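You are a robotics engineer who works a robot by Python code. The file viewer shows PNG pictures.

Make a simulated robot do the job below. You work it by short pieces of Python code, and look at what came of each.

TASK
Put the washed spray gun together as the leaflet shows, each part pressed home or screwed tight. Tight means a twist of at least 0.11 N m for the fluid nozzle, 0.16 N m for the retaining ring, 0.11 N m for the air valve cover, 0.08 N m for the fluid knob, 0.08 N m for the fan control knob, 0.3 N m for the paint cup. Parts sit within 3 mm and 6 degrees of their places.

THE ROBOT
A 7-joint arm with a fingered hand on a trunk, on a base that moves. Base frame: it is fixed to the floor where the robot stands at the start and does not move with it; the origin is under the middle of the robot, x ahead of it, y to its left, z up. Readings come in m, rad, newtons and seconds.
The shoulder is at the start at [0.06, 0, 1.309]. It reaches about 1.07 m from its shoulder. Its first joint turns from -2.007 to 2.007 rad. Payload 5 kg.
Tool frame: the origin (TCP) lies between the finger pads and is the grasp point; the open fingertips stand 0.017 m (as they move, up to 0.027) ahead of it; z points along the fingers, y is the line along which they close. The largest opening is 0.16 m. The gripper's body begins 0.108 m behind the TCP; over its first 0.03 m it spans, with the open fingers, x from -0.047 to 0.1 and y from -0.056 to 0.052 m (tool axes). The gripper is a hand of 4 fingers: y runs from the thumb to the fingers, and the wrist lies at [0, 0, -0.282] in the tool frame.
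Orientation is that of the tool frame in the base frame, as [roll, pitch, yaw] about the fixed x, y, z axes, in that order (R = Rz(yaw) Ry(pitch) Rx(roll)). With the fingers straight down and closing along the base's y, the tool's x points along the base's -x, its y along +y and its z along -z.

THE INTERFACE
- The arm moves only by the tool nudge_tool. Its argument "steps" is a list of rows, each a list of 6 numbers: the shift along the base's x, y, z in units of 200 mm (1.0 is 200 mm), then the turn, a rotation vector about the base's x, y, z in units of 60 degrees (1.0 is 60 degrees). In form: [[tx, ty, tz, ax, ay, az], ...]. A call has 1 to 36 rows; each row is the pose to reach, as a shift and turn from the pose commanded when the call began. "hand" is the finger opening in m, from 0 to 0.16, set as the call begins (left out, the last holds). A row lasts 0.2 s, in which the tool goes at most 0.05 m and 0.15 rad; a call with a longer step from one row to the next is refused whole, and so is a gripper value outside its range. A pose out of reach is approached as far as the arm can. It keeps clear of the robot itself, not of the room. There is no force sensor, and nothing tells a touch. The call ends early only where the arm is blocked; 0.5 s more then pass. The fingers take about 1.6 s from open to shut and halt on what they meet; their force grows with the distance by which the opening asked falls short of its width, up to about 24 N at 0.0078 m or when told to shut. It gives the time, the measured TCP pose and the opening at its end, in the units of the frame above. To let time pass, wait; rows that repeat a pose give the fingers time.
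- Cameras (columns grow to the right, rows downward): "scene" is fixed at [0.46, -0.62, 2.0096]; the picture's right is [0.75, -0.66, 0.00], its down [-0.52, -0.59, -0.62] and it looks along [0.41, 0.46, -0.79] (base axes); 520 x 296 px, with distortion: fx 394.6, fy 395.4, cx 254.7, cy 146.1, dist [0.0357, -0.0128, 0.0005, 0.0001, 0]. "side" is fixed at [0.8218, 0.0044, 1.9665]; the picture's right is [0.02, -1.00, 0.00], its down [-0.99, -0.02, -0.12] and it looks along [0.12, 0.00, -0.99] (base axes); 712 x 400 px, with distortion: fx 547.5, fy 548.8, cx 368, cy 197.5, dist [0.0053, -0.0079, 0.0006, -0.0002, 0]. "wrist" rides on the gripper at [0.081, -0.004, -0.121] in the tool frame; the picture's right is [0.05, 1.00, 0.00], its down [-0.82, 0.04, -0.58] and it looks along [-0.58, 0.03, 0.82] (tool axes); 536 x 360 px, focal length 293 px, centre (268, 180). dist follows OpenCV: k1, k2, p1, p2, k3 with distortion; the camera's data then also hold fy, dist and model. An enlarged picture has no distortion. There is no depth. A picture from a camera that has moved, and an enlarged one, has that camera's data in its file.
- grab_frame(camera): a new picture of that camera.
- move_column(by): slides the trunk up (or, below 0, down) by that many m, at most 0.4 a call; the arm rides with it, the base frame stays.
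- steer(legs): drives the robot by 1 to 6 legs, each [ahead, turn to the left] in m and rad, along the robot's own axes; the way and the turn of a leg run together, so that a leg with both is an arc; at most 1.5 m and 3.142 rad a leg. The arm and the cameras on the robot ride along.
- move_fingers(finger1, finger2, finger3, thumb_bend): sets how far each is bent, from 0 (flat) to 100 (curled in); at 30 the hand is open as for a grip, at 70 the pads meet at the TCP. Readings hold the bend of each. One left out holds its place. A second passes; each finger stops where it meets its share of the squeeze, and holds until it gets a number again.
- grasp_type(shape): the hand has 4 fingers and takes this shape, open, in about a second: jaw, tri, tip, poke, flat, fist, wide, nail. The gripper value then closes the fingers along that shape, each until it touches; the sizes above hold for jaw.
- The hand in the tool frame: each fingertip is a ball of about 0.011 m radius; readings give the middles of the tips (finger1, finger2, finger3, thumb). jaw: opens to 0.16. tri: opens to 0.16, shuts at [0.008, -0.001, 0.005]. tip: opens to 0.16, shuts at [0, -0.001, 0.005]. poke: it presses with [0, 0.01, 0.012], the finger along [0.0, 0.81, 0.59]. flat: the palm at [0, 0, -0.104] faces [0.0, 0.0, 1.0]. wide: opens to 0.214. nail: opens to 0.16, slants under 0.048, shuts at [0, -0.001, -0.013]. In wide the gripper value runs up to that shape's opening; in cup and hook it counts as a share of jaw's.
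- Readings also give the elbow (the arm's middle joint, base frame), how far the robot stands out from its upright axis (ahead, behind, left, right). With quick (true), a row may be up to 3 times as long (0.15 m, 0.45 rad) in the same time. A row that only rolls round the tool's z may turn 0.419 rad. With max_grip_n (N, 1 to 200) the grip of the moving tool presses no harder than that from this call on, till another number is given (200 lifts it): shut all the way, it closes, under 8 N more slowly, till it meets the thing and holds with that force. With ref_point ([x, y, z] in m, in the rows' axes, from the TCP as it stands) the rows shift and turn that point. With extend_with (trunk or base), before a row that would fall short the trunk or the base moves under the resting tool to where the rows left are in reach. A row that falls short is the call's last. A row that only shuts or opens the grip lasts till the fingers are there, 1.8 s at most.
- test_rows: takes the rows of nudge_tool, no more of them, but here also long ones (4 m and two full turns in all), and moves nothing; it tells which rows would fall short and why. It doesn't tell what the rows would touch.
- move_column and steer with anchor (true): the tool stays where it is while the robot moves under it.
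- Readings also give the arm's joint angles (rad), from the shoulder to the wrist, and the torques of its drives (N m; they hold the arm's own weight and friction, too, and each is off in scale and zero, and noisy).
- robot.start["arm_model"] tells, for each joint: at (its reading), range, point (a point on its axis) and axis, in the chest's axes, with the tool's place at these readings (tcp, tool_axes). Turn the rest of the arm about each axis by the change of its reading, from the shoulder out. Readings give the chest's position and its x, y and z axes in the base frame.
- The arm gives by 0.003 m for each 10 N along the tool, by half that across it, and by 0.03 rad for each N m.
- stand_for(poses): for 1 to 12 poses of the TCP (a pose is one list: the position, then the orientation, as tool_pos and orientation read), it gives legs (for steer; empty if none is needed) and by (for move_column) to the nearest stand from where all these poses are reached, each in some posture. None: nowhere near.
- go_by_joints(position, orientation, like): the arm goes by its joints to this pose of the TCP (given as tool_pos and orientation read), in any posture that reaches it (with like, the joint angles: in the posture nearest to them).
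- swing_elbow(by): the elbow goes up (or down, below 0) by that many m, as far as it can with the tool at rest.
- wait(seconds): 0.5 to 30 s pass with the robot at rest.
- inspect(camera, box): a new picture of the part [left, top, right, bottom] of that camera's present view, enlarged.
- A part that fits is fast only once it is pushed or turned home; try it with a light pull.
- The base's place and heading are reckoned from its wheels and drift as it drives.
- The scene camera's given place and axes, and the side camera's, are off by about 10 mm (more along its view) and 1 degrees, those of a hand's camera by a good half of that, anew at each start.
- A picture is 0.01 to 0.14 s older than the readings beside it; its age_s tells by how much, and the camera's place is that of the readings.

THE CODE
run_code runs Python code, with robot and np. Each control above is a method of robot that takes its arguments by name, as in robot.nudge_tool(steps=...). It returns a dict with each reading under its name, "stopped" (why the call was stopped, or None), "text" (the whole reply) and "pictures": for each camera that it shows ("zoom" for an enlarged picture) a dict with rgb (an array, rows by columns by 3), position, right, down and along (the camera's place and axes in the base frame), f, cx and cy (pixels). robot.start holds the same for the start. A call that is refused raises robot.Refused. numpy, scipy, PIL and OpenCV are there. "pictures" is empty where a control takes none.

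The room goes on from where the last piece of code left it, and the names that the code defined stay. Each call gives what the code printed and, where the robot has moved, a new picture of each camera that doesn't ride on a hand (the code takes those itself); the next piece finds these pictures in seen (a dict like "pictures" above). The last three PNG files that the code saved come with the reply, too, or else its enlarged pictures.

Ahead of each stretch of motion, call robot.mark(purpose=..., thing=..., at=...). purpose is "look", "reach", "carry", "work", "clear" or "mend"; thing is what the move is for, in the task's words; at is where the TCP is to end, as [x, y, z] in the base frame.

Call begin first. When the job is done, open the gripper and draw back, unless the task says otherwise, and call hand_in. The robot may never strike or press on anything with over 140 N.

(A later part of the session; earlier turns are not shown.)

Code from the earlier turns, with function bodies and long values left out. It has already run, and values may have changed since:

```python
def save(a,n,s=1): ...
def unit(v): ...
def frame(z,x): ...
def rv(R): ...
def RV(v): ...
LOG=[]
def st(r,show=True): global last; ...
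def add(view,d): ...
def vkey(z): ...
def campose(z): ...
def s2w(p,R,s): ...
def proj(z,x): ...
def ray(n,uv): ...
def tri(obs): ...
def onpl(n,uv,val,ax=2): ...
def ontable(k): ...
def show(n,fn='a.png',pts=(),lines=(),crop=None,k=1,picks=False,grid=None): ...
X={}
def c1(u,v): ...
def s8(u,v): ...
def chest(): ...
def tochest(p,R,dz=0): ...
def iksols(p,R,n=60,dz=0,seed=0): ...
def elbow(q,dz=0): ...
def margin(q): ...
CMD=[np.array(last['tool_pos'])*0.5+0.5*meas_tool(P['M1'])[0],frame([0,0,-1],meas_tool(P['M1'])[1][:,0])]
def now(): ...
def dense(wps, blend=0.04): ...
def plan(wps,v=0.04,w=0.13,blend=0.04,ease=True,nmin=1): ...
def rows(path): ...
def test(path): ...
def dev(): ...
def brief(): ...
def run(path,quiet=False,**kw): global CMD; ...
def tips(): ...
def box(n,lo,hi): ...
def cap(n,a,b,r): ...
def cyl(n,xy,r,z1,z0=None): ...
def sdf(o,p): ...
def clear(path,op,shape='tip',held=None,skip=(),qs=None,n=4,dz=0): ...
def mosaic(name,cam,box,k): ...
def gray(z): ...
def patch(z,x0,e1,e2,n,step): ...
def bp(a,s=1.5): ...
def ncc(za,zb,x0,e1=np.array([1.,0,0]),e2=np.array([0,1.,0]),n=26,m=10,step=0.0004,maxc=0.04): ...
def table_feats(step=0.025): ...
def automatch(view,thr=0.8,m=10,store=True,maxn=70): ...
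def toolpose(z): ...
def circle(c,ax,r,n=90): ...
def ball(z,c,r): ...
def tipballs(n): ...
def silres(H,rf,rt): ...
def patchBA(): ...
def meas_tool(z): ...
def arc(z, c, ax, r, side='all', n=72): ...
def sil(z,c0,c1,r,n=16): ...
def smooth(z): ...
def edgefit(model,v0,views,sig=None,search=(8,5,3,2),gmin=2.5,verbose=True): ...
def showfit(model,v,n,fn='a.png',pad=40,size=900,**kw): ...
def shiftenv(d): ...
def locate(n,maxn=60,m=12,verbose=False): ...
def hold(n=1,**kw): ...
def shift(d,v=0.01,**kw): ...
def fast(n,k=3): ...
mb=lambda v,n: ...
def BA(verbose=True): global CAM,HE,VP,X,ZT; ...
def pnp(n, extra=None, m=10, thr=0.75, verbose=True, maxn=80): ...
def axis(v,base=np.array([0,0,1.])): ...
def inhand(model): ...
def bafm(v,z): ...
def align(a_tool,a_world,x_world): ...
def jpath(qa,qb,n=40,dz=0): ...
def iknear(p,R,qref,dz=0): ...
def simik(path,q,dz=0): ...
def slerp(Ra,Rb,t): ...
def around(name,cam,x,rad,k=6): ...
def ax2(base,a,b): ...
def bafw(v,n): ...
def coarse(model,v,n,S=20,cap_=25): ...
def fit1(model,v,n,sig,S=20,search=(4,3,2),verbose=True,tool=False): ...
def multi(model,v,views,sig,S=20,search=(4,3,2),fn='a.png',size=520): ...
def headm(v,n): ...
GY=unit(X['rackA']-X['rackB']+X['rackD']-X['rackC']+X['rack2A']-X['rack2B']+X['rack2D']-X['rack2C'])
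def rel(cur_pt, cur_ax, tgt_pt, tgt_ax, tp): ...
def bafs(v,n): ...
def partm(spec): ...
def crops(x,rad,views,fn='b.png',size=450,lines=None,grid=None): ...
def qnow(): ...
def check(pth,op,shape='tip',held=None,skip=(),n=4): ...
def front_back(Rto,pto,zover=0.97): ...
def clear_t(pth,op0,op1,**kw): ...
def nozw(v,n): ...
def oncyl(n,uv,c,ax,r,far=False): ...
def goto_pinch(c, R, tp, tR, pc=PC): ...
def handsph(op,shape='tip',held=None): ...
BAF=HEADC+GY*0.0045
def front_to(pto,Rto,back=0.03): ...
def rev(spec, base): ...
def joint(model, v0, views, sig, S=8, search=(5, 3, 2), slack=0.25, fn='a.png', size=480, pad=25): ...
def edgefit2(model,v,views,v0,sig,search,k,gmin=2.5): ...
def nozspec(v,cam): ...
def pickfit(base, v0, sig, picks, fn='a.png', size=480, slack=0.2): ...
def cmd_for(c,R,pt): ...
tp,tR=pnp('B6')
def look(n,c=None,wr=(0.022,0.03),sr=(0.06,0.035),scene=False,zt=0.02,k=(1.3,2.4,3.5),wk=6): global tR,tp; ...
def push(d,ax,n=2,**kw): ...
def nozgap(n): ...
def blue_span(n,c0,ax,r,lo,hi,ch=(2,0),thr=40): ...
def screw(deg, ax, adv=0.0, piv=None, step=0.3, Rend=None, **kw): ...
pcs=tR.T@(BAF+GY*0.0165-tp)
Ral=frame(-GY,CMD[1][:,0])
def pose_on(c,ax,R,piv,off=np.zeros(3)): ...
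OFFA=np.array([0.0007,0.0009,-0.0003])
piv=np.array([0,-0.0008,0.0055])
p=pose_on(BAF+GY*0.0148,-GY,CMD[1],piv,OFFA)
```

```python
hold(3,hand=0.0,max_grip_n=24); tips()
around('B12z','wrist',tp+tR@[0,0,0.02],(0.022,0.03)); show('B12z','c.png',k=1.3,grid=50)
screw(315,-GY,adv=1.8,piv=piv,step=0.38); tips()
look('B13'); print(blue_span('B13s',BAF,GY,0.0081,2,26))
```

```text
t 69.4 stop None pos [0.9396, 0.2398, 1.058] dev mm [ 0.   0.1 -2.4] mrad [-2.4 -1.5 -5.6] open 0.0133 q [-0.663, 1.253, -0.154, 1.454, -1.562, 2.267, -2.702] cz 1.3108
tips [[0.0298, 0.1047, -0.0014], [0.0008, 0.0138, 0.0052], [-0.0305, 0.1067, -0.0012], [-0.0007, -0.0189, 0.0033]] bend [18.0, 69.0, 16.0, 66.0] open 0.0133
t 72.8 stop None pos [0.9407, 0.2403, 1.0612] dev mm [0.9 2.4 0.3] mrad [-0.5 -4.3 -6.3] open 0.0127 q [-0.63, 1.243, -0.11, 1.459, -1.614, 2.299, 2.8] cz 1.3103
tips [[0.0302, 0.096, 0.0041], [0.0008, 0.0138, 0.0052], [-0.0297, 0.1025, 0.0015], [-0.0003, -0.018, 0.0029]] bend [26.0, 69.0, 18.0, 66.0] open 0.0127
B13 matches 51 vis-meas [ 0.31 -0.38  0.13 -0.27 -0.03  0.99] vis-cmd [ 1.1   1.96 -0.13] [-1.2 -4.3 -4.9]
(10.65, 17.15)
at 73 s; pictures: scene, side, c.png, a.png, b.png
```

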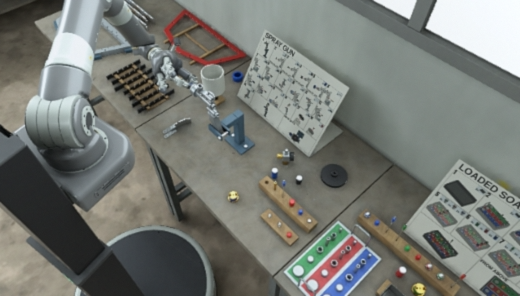

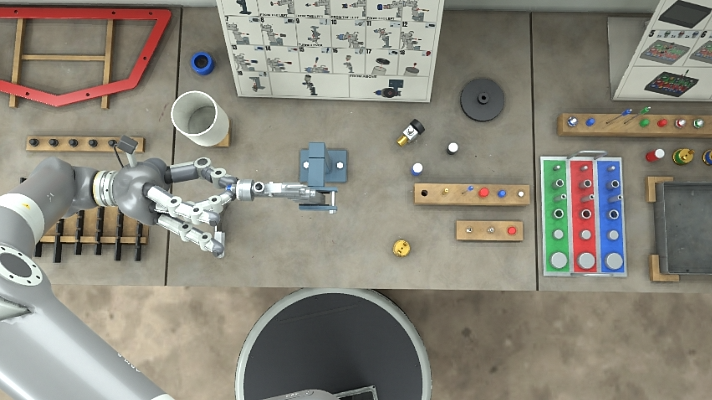

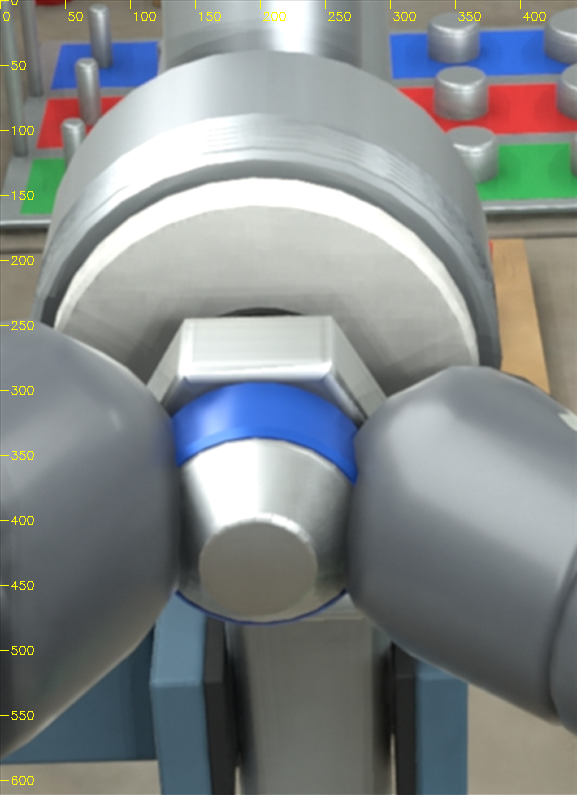

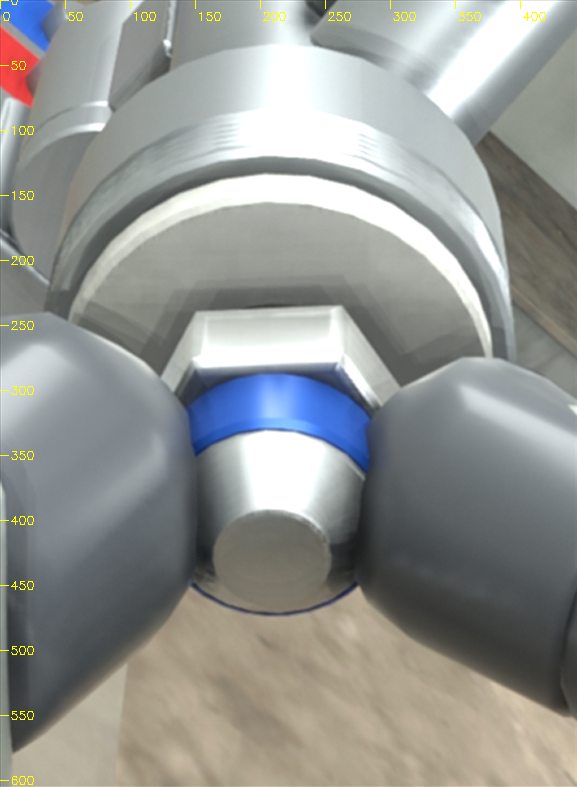

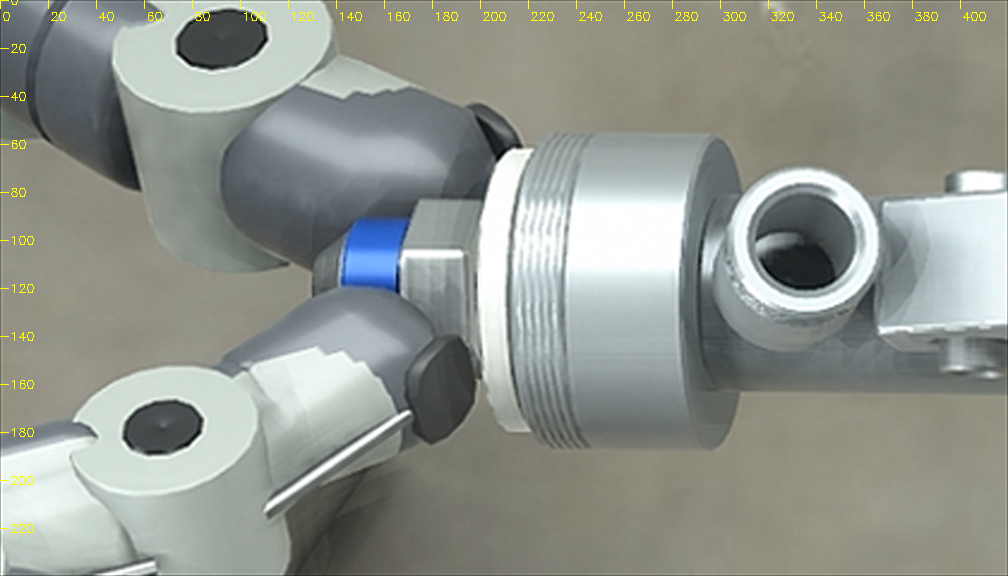

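```python
def side2(names,fn='a.png',k=1.2):
    ims=[show(n,None,k=k) for n in names]; H=max(i.shape[0] for i in ims); save(np.hstack([np.pad(i,((0,H-i.shape[0]),(0,4),(0,0))) for i in ims]),fn)
WB=[232,112,306,196]
def stroke(c,ax,piv,deg,op,adv,name,box=WB,F=24,off=None,back=None):
    off=OFFA if off is None else off
    p=pose_on(c,ax,CMD[1],piv,off)
    run([((p+CMD[0])/2,CMD[1]),(p,CMD[1])],hand=op,quiet=True)
    screw(-(deg if back is None else back),ax,piv=piv,step=0.41,quiet=True)
    hold(2,hand=0.0,max_grip_n=F,quiet=True); mosaic(name+'a','wrist',box,6); t0=last['joint torques'][6]
    screw(deg,ax,adv=adv,piv=piv,step=0.38); mosaic(name+'b','wrist',box,6); print('tq7',t0,last['joint torques'][6]); tips()
    side2([name+'a',name+'b'])
stroke(BAF+GY*0.0138,-GY,piv,318,0.026,1.2,'B14')
around('B14s','side',BAF,[0.06,0.035]); show('B14s','b.png',k=2.4); print(blue_span('B14s',BAF,GY,0.0081,2,26))
```

```text
t 83.1 stop None pos [0.9416, 0.2395, 1.0618] dev mm [1.8 2.  0.9] mrad [-3.7 -6.4 -0.2] open 0.0122 q [-0.627, 1.241, -0.108, 1.464, -1.621, 2.299, 2.803] cz 1.3087
tq7 -0.32 -0.2
tips [[0.0303, 0.0949, 0.0043], [0.0002, 0.014, 0.0051], [-0.03, 0.0936, 0.0036], [0.0002, -0.018, 0.0041]] bend [27.0, 69.0, 27.0, 67.0] open 0.0122
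(9.75, 16.25)
at 83 s; pictures: scene, side, a.png, b.png
```

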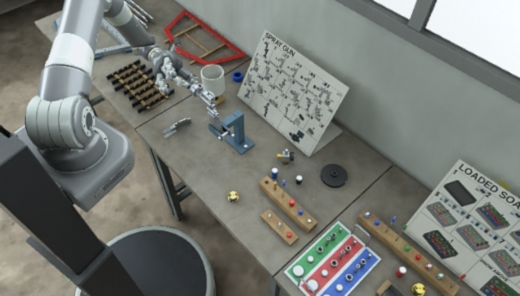

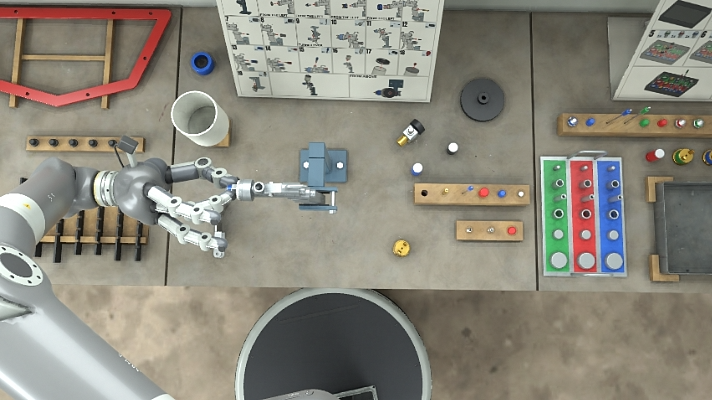

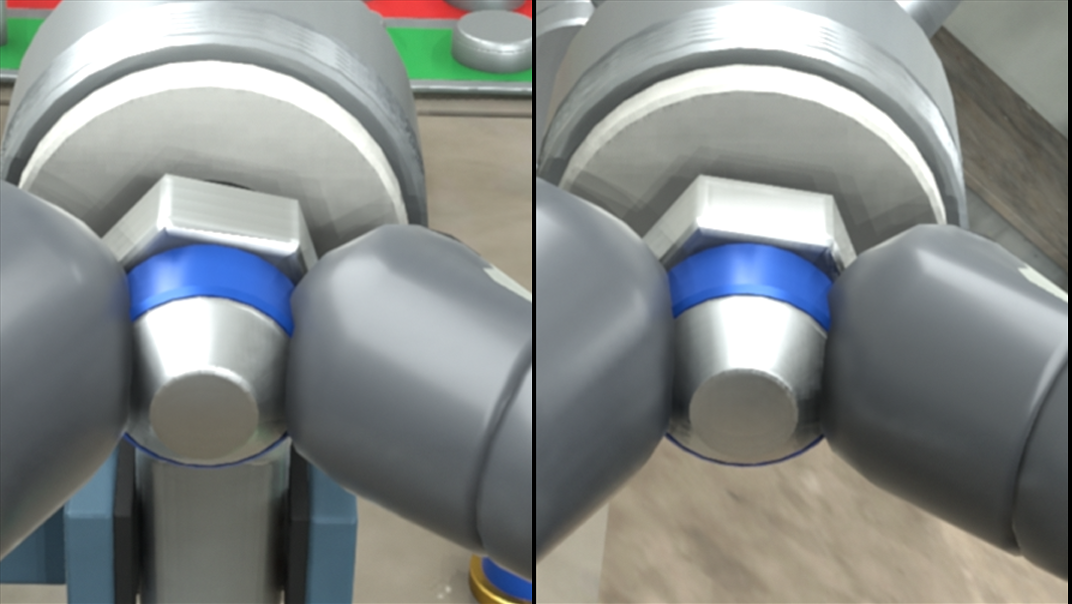

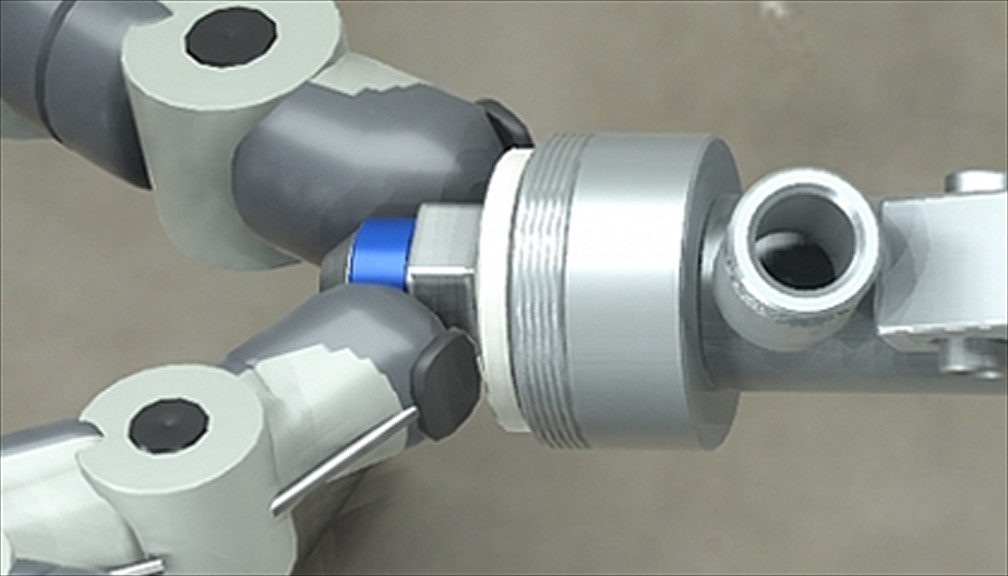

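```python
stroke(BAF+GY*0.0131,-GY,piv,322,0.026,1.0,'B15')
around('B15s','side',BAF,[0.06,0.035]); show('B15s','b.png',k=2.4); print(blue_span('B15s',BAF,GY,0.0081,2,26))
```

```text
t 93.3 stop None pos [0.9425, 0.241, 1.0602] dev mm [ 2.7  4.  -0.7] mrad [-5.   2.6  3.3] open 0.014 q [-0.63, 1.243, -0.105, 1.463, -1.625, 2.302, 2.791] cz 1.3101
tq7 -0.26 -0.21
tips [[0.0303, 0.0945, 0.0049], [0.0003, 0.013, 0.0037], [-0.0298, 0.0948, 0.0031], [0.0009, -0.0157, 0.0024]] bend [27.0, 69.0, 27.0, 67.0] open 0.014
(8.85, 15.2)
at 93 s; pictures: scene, side, a.png, b.png
```

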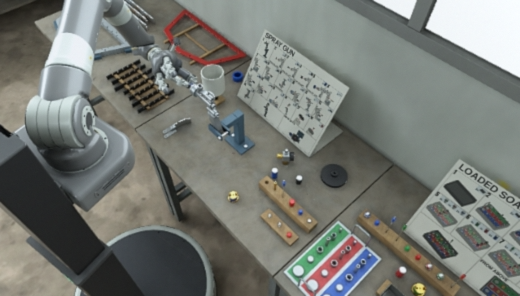

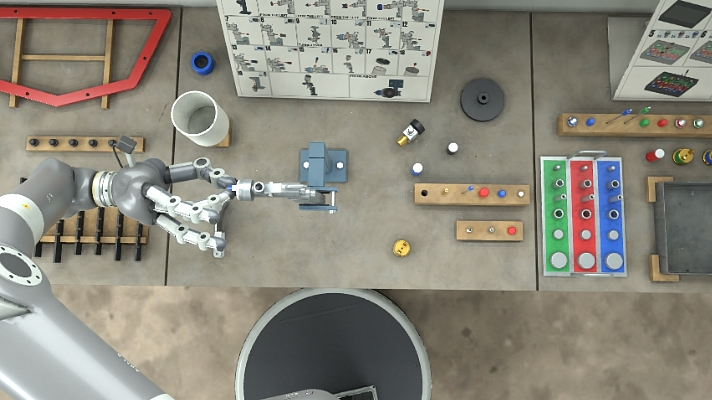

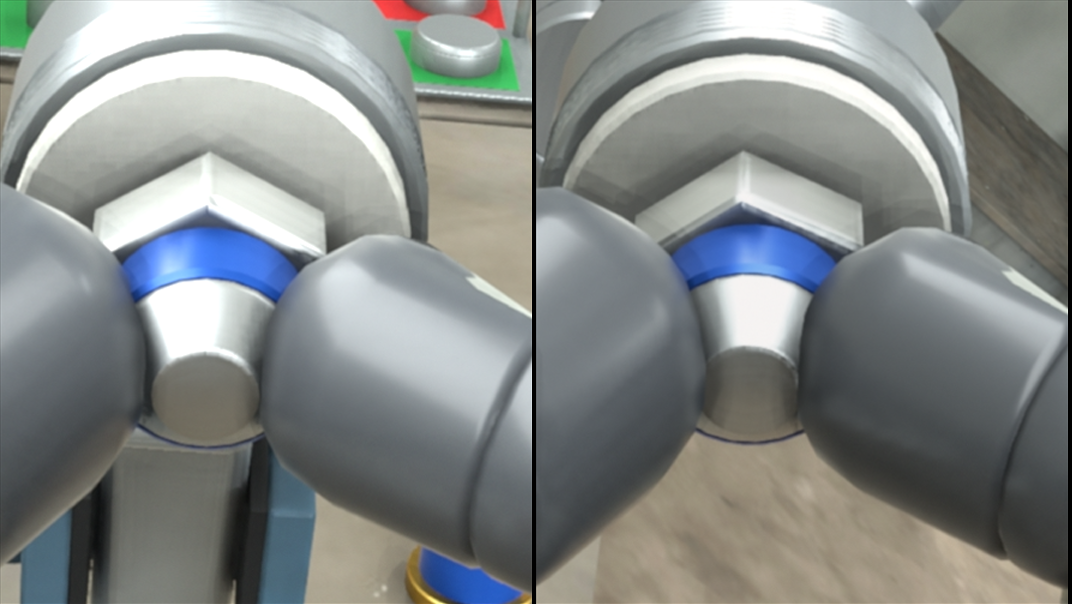

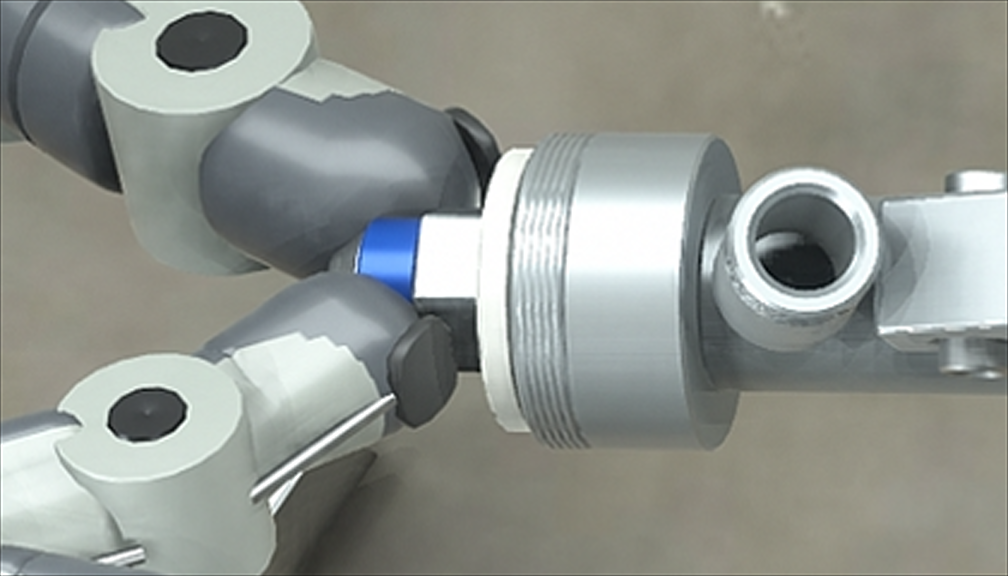

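```python
p=pose_on(BAF+GY*0.0140,-GY,CMD[1],piv,OFFA)
run([((p+CMD[0])/2+GY*0.001,CMD[1]),(p+GY*0.001,CMD[1])],hand=0.024,quiet=True)
screw(-318,-GY,adv=1,piv=piv,step=0.41); tips()
look('B16'); print(blue_span('B16s',BAF,GY,0.0081,2,26), tR.T@(BAF+GY*0.014-tp))
```

```text
t 97.7 stop None pos [0.94, 0.2392, 1.061] dev mm [0.4 0.3 0.6] mrad [-0.6  0.1 -2.5] open 0.0223 q [-0.656, 1.241, -0.143, 1.464, -1.576, 2.272, -2.756] cz 1.3079
tips [[0.0296, 0.1245, -0.0136], [-0.0001, 0.0227, 0.0073], [-0.0299, 0.122, -0.0129], [0.0001, -0.0241, 0.0035]] bend [1.0, 64.0, 3.0, 65.0] open 0.0223
B16 matches 50 vis-meas [ 0.52 -0.37 -0.39  0.76 -0.43  0.29] vis-cmd [0.86 0.89 0.  ] [-0.3  1.  -2.7]
(8.95, 15.35) [-0.0003 -0.0006  0.0055]
at 98 s; pictures: scene, side, a.png, b.png
```

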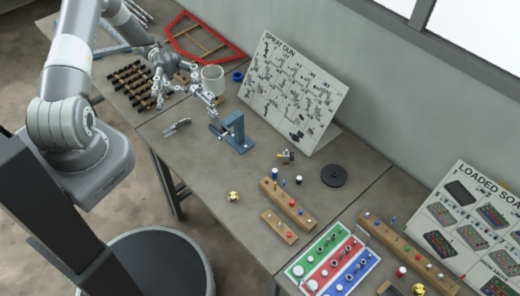

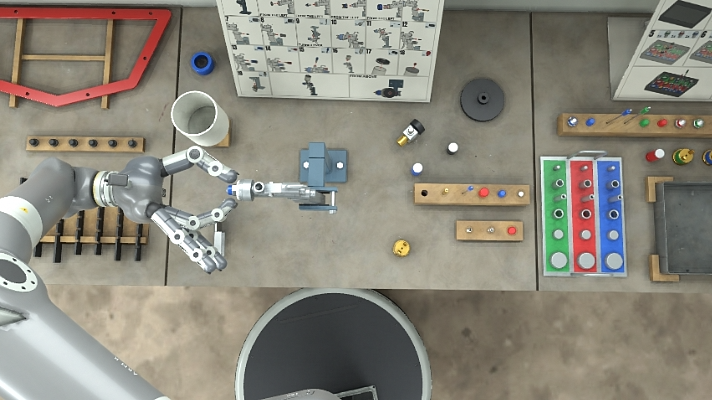

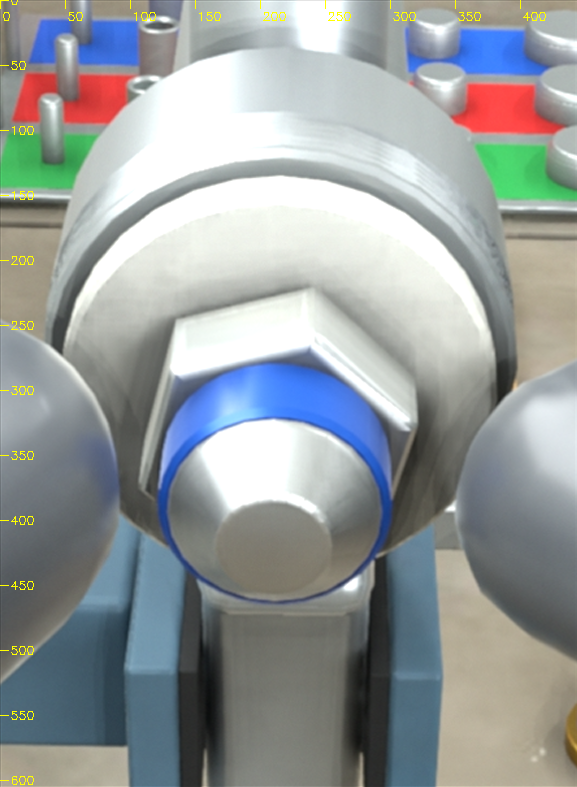

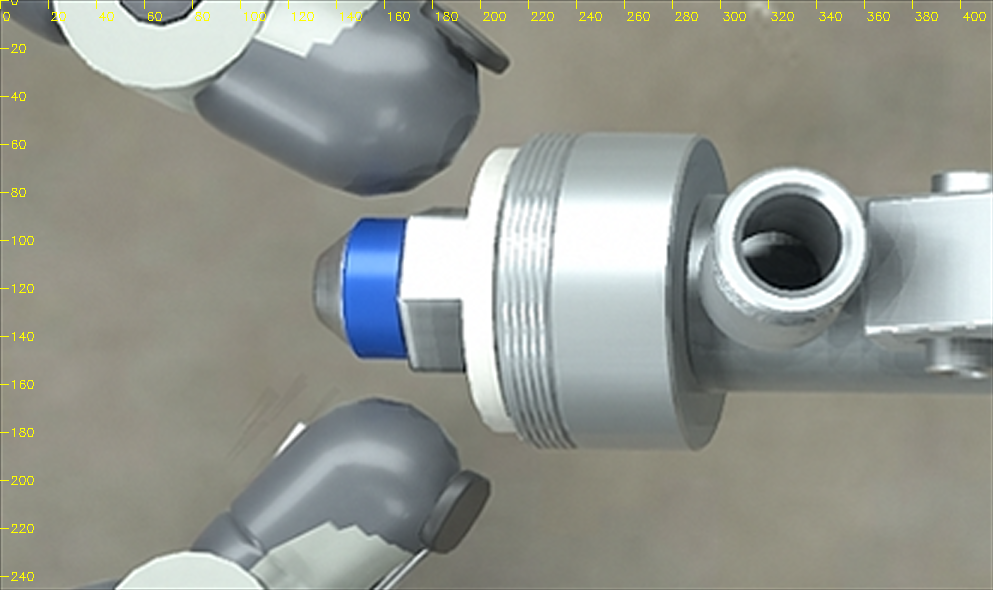

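```python
hold(2,hand=0.0,max_grip_n=24); tips(); mosaic('B17a','wrist',WB,6); print(last['joint torques'])
screw(160,-GY,adv=0.8,piv=piv,step=0.3); tips(); mosaic('B17b','wrist',WB,6); print(last['joint torques'])
side2(['B17a','B17b'])
around('B17s','side',BAF,[0.06,0.035]); show('B17s','b.png',k=2.4); print(blue_span('B17s',BAF,GY,0.0081,2,26))
```

```text
t 99.0 stop None pos [0.9406, 0.2401, 1.06] dev mm [ 1.   1.2 -0.4] mrad [ 1.2 -1.9 -2.3] open 0.01 q [-0.654, 1.241, -0.143, 1.464, -1.574, 2.271, -2.754] cz 1.308
tips [[0.0305, 0.12, -0.0106], [-0.0006, 0.0158, 0.0064], [-0.0304, 0.1187, -0.0093], [0.0006, -0.0175, 0.0048]] bend [6.0, 67.0, 7.0, 68.0] open 0.01
[0.46, -28.87, -5.42, -4.03, -0.49, 0.79, -0.28]
t 101.6 stop None pos [0.9421, 0.2404, 1.0602] dev mm [0.9 2.3 0. ] mrad [ 1.9 -5.4  3.8] open 0.0085 q [-0.654, 1.244, -0.143, 1.464, -1.573, 2.262, 0.047] cz 1.3096
tips [[0.0301, 0.1067, -0.0016], [-0.0006, 0.0149, 0.0066], [-0.0306, 0.1086, -0.0028], [0.0001, -0.0169, 0.0044]] bend [18.0, 68.0, 16.0, 68.0] open 0.0085
[2.45, -29.13, -7.06, -4.06, -1.25, 0.26, 0.02]
(8.5, 14.95)
at 102 s; pictures: scene, side, a.png, b.png
```

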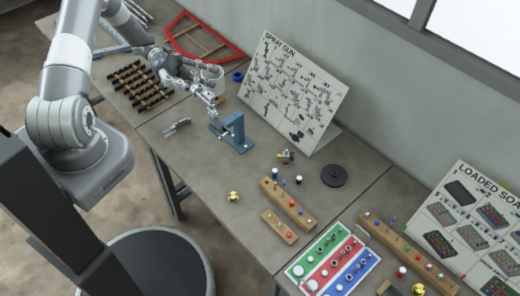

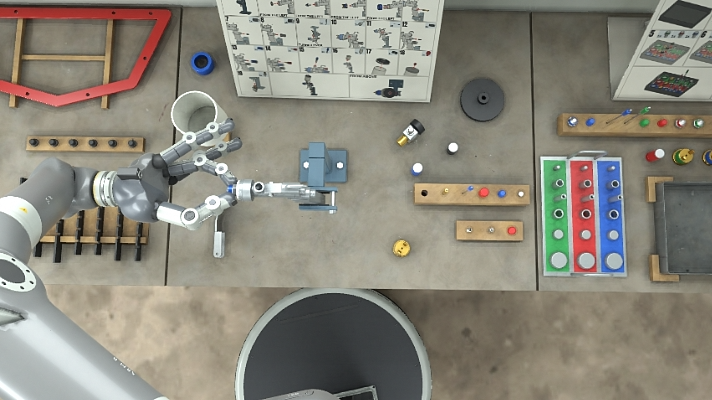

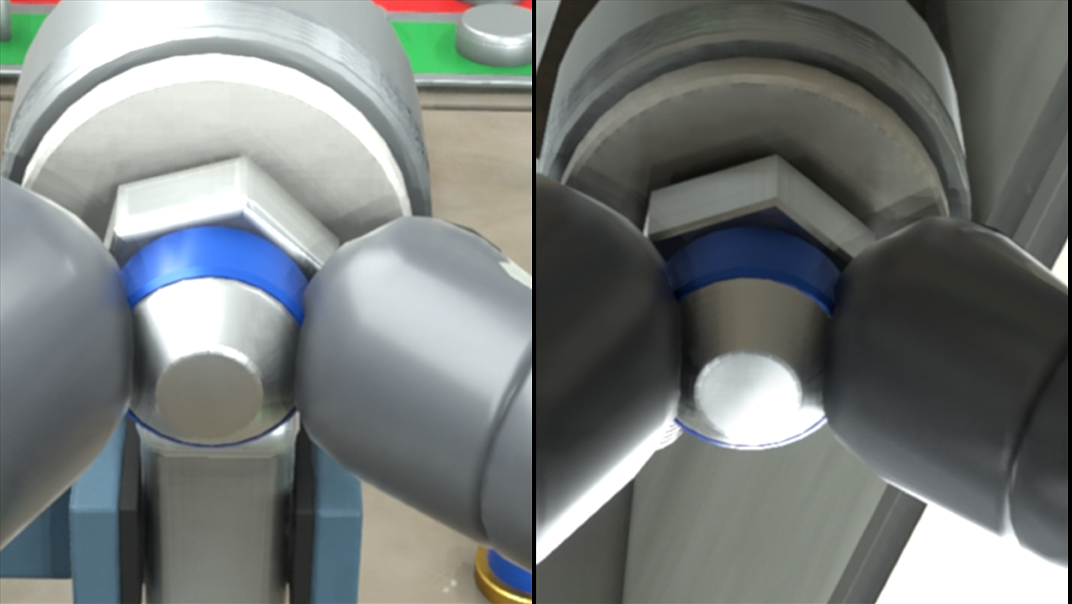

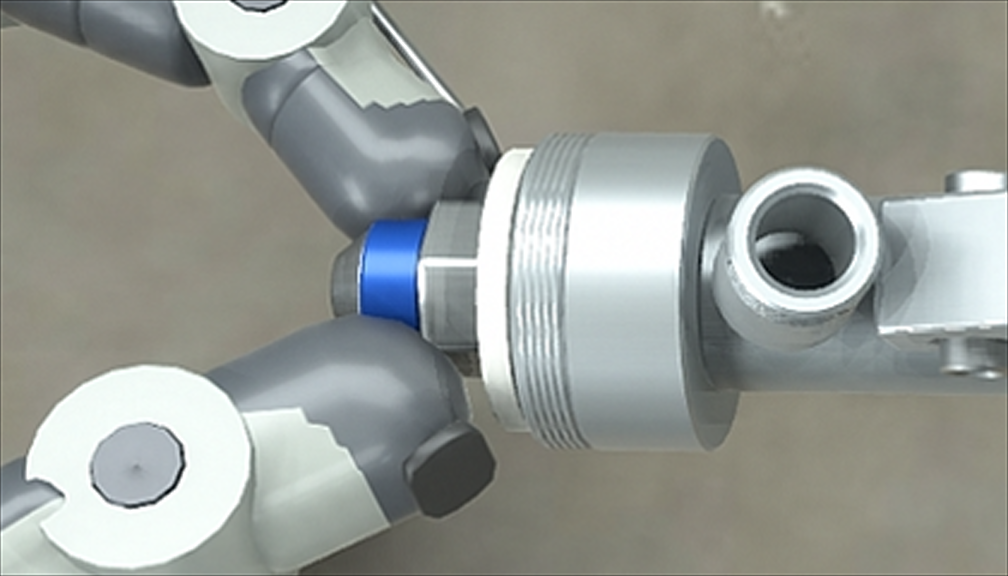

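```python
screw(75,-GY,adv=0.2,piv=piv,step=0.3); tips(); mosaic('B17c','wrist',WB,6); print(last['joint torques'])
side2(['B17b','B17c'])
around('B17s','side',BAF,[0.06,0.035]); show('B17s','b.png',k=2.4); print(blue_span('B17s',BAF,GY,0.0081,2,26))
```

```text
t 103.1 stop None pos [0.9421, 0.2396, 1.0597] dev mm [ 1.3  1.7 -1.4] mrad [ 2.7  1.1 -0.5] open 0.0085 q [-0.646, 1.248, -0.131, 1.459, -1.585, 2.271, 1.354] cz 1.3115
tips [[0.0299, 0.0965, 0.0043], [-0.0006, 0.0149, 0.0066], [-0.0297, 0.0947, 0.0032], [0.0001, -0.0169, 0.0044]] bend [26.0, 68.0, 27.0, 68.0] open 0.0085
[1.21, -30.52, -7.75, -3.26, -0.86, 1.33, 0.12]
(8.5, 15.0)
at 103 s; pictures: scene, side, a.png, b.png
```

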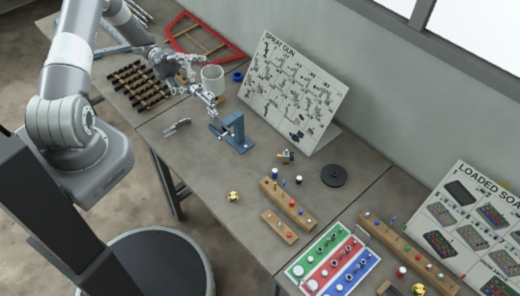

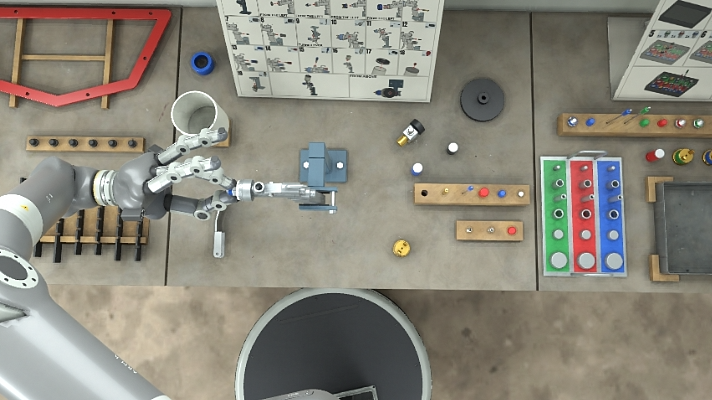

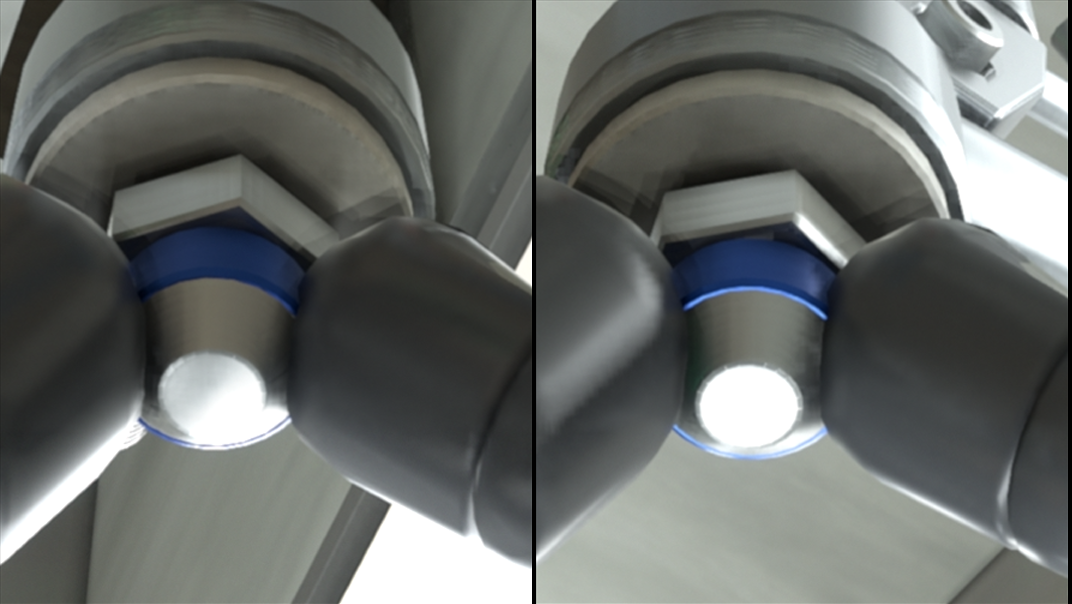

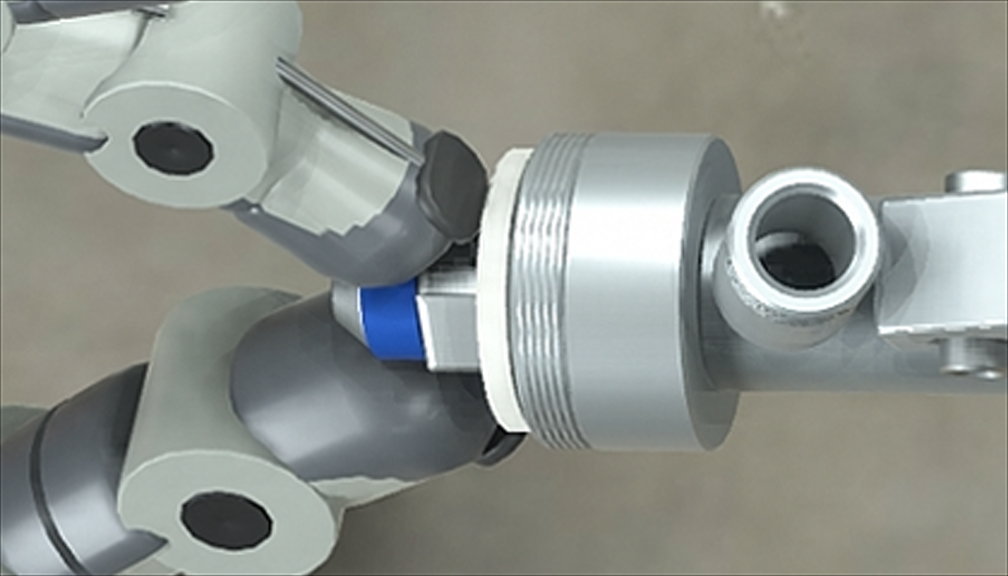

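```python
for l in LOG:
    if l['tool_pos'][1]>0.2 and l['clock']>54: print(l['clock'],l['joint angles'][6],l['joint torques'][6],l['opening'])
T=[]
for i in range(3):
    screw(12,-GY,adv=0.2,piv=piv,step=0.3,quiet=True); T.append(last['joint torques'][6])
print(T); mosaic('B17d','wrist',WB,6); side2(['B17c','B17d'])
around('B17s','side',BAF,[0.06,0.035]); show('B17s','b.png',k=2.4); print(blue_span('B17s',BAF,GY,0.0081,2,26))
```

```text
54.1 -2.885 -0.14 0.0125
55.1 -2.873 -0.17 0.0128
56.3 -2.829 -0.29 0.0128
56.9 -2.82 -0.18 0.0126
58.9 -1.749 -0.13 0.0129
60.7 0.349 -0.05 0.0129
62.4 2.707 -0.18 0.013
64.1 2.704 -0.2 0.0294
67.5 -2.705 -0.25 0.0294
69.4 -2.702 -0.26 0.0133
72.8 2.8 -0.24 0.0127
74.5 2.798 -0.26 0.0243
78.1 -2.765 -0.23 0.0243
79.6 -2.758 -0.32 0.0128
83.1 2.803 -0.2 0.0122
84.8 2.798 -0.24 0.0271
88.3 -2.822 -0.25 0.0272
89.8 -2.822 -0.26 0.0164
93.3 2.791 -0.21 0.014
94.2 2.803 -0.15 0.0226
97.7 -2.756 -0.21 0.0223
99.0 -2.754 -0.28 0.01
101.6 0.047 0.02 0.0085
103.1 1.354 0.12 0.0085
[-0.05, 0.1, 0.03]
(8.5, 14.75)
at 105 s; pictures: scene, side, a.png, b.png
```

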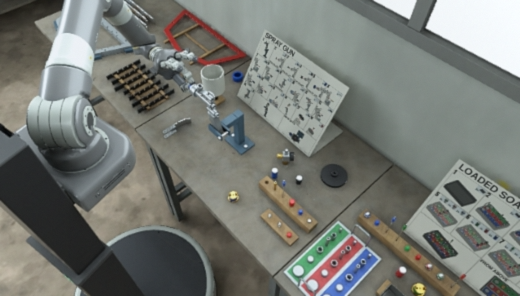

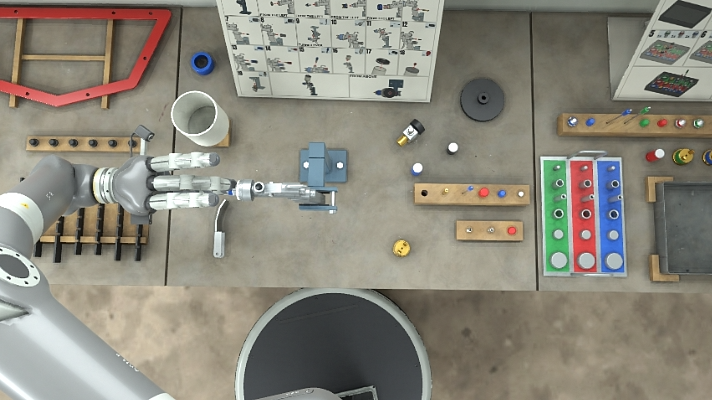

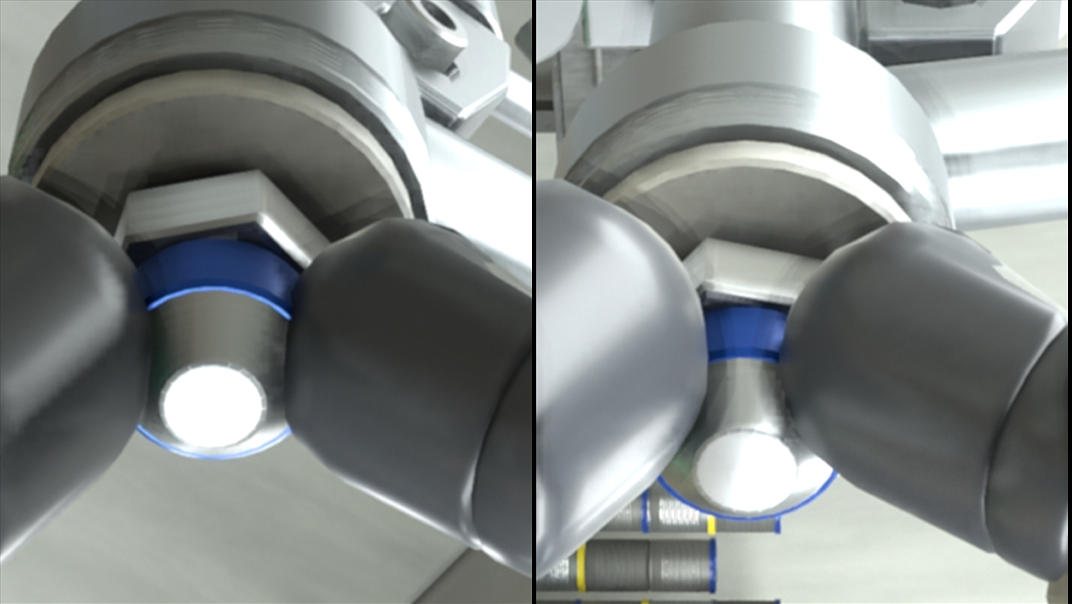

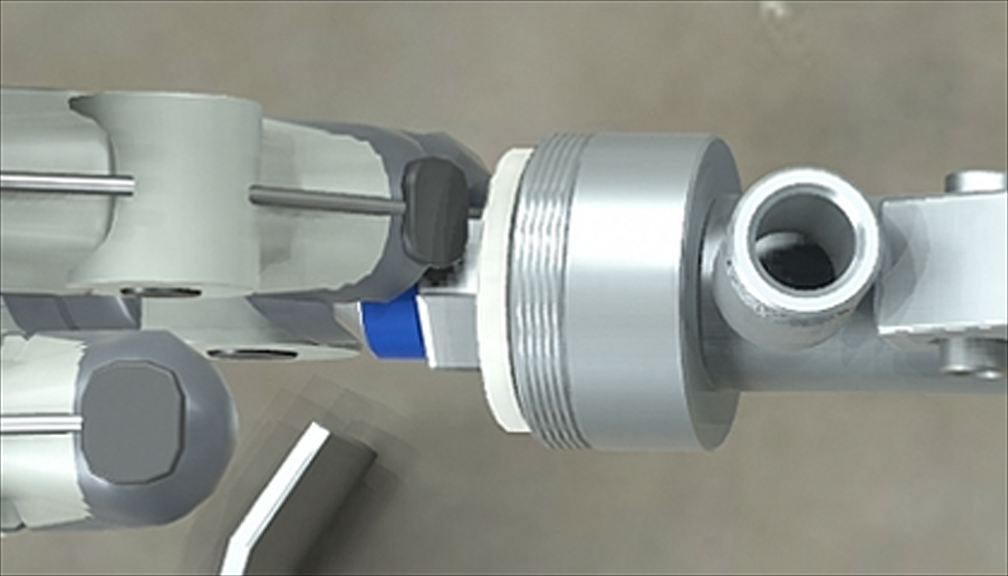

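```python
brief()
robot.mark(purpose='clear',thing='fluid nozzle',at=[0.94,0.275,1.06])
run([(CMD[0]+GY*d*1e-3,CMD[1]) for d in(1,2,3,8,18,28)],hand=0.045)
around('B18s','side',BAF,[0.06,0.035]); show('B18s','b.png',k=2.4); print(blue_span('B18s',BAF,GY,0.0081,2,26))
cap('nozzle_in',BAF,BAF+GY*0.012,0.0095)
def via_roll(R0_,R1,n=12,pref=None):
    # split the turn into a swing of the tool's z and a roll about it; pref picks the roll's sense
    w=np.cross(R0_[:,2],R1[:,2]); an=np.arctan2(np.linalg.norm(w),R0_[:,2]@R1[:,2]); w=w/(np.linalg.norm(w)+1e-12)*an
    M=(RV(w)@R0_).T@R1; roll=np.arctan2(M[1,0],M[0,0])
    if pref is not None: roll+=2*np.pi*np.round((pref-roll)/(2*np.pi))
    return lambda s,t=None:RV(w*s)@R0_@RV([0,0,roll*(s if t is None else t)]),roll
h1=onpl('S7',(774,329),0.835);h2=onpl('S7',(658,492),0.835); hd=unit(h1-h2); print(hd)
RC=frame([0,0,-1],-hd); pc_=X['aircap']+[0,0,0.035]
f,roll=via_roll(CMD[1],RC,pref=-3); print(roll)
wp=[([0.865,0.285,1.04],f(0.25,0.25)),([0.815,0.14,0.98],f(0.7,0.6)),([0.83,-0.01,0.93],f(0.97,0.9)),(pc_+[0,0,0.025],RC),(pc_,RC)]
pth=plan(wp,v=0.042,w=0.13,blend=0.07); check(pth,0.045)
```

```text
t 104.9 stop None pos [0.9488, 0.241, 1.0608] dev mm [ 8.4  3.7 -0.4] mrad [-1.8 -1.7 13.2] open 0.0082 q [-0.642, 1.241, -0.131, 1.459, -1.607, 2.278, 1.972] cz 1.3083
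t 106.5 stop None pos [0.9402, 0.2663, 1.0594] dev mm [ 0.   1.  -1.8] mrad [-0.8  0.4 -0.8] open 0.0473 q [-0.691, 1.269, -0.155, 1.389, -1.599, 2.342, 1.894] cz 1.3083
(8.5, 14.9)
[ 0.8216 -0.5701  0.    ]
-2.5806244091017874
26 every row is in reach ik 0.0001 minmargin [0.95 0.89 2.1  0.   1.1  0.56 1.11] qend [ 0.97  0.88  0.24  2.23 -1.38  0.22 -0.28]
   [('clamp', 'f3', 19, -23), ('nozzle_in', 'f1', 10, -20), ('handle2', 'f3', 15, -19), ('handle', 'f3', 17, -19)]
at 107 s; pictures: scene, side, b.png
```

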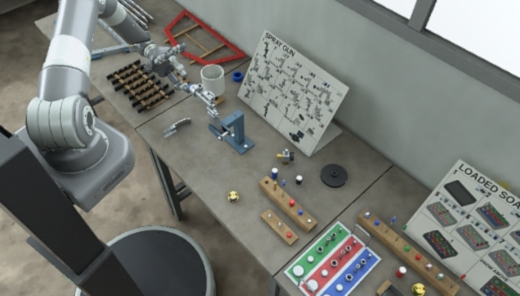

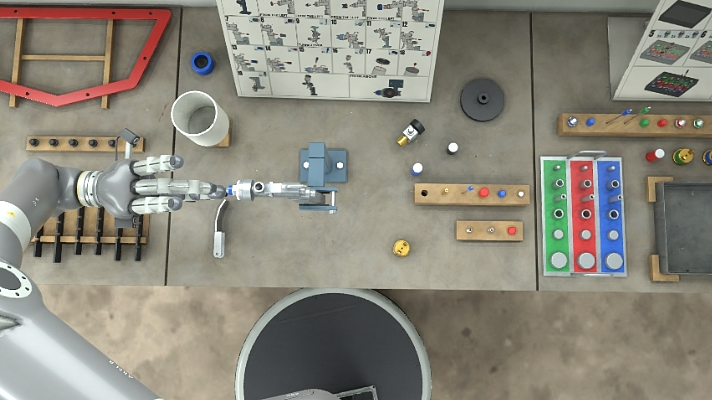

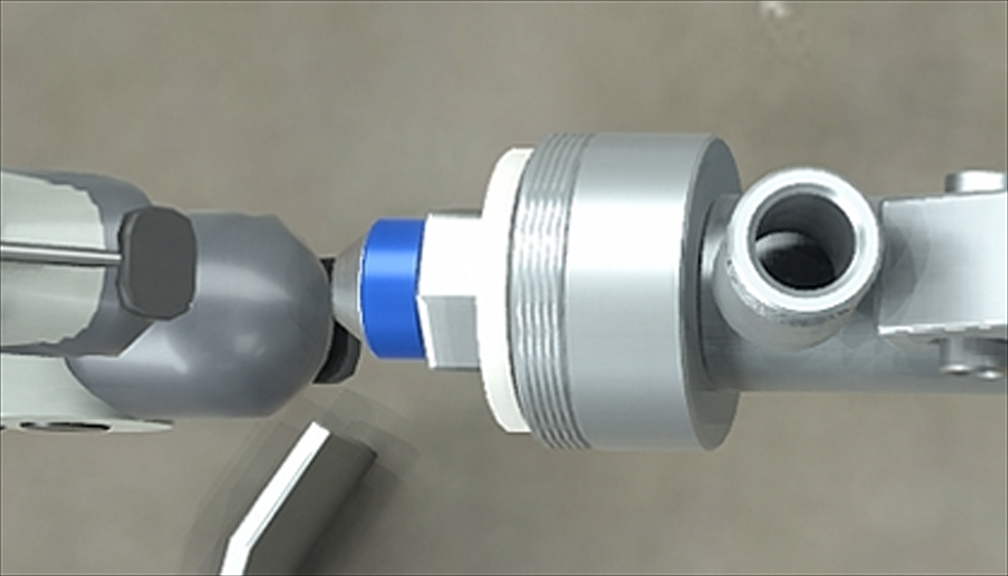

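```python
wp=[([0.915,0.28,1.13],f(0.25,0.1)),([0.875,0.14,1.175],f(0.6,0.4)),([0.845,-0.07,1.10],f(0.9,0.8)),([0.84,-0.105,0.93],RC),(pc_+[0,-0.005,0.012],RC),(pc_,RC)]
pth=plan(wp,v=0.044,w=0.14,blend=0.07); check(pth,0.045,n=6)
```

```text
26 every row is in reach ik 0.0001 minmargin [1.05 0.36 2.27 0.08 1.29 0.57 1.08] qend [ 0.76  0.86  0.02  2.22 -0.35  0.07 -1.16]
   [('aircap', 'thumb', 25, 12), ('nozzle_in', 'thumb', 0, 19), ('head', 'thumb', 0, 33), ('clampbolt', 'f1', 22, 37), ('clamp', 'f1', 21, 37), ('table', 'thumb', 25, 41)]
at 107 s; pictures: scene, side
```

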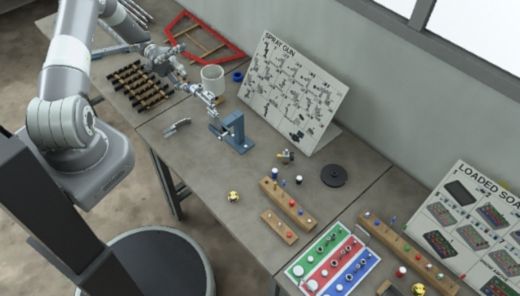

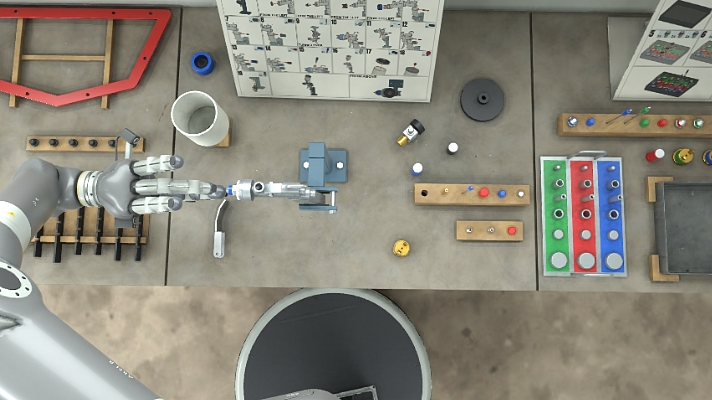

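```python
robot.mark(purpose='reach',thing='air cap',at=[0.858,-0.070,0.82])
run(pth,hand=0.046); tips()
fast('D1'); tp,tR=pnp('D1'); around('D1z','wrist',X['aircap']-[0,0,0.005],[0.035,0.03]); show('D1z','a.png',k=1.6,grid=50)
```

```text
t 112.2 stop None pos [0.858, -0.0715, 0.8584] dev mm [ 0.4 -1.3  0.8] mrad [-3.3 -0.2  1. ] open 0.0473 q [0.744, 0.862, 0.017, 2.229, -0.368, 0.058, -1.127] cz 1.3089
tips [[0.0304, 0.1249, -0.0141], [0.0002, 0.0328, 0.0062], [-0.0297, 0.1256, -0.0151], [0.0001, -0.0354, 0.0038]] bend [1.0, 59.0, 1.0, 58.0] open 0.0473
D1 matches 42 vis-meas [-0.    0.26  0.15 -1.73  0.34 -0.67] vis-cmd [-0.27 -0.44  1.19] [-5.   0.1 -1.1]
at 112 s; pictures: scene, side, a.png
```

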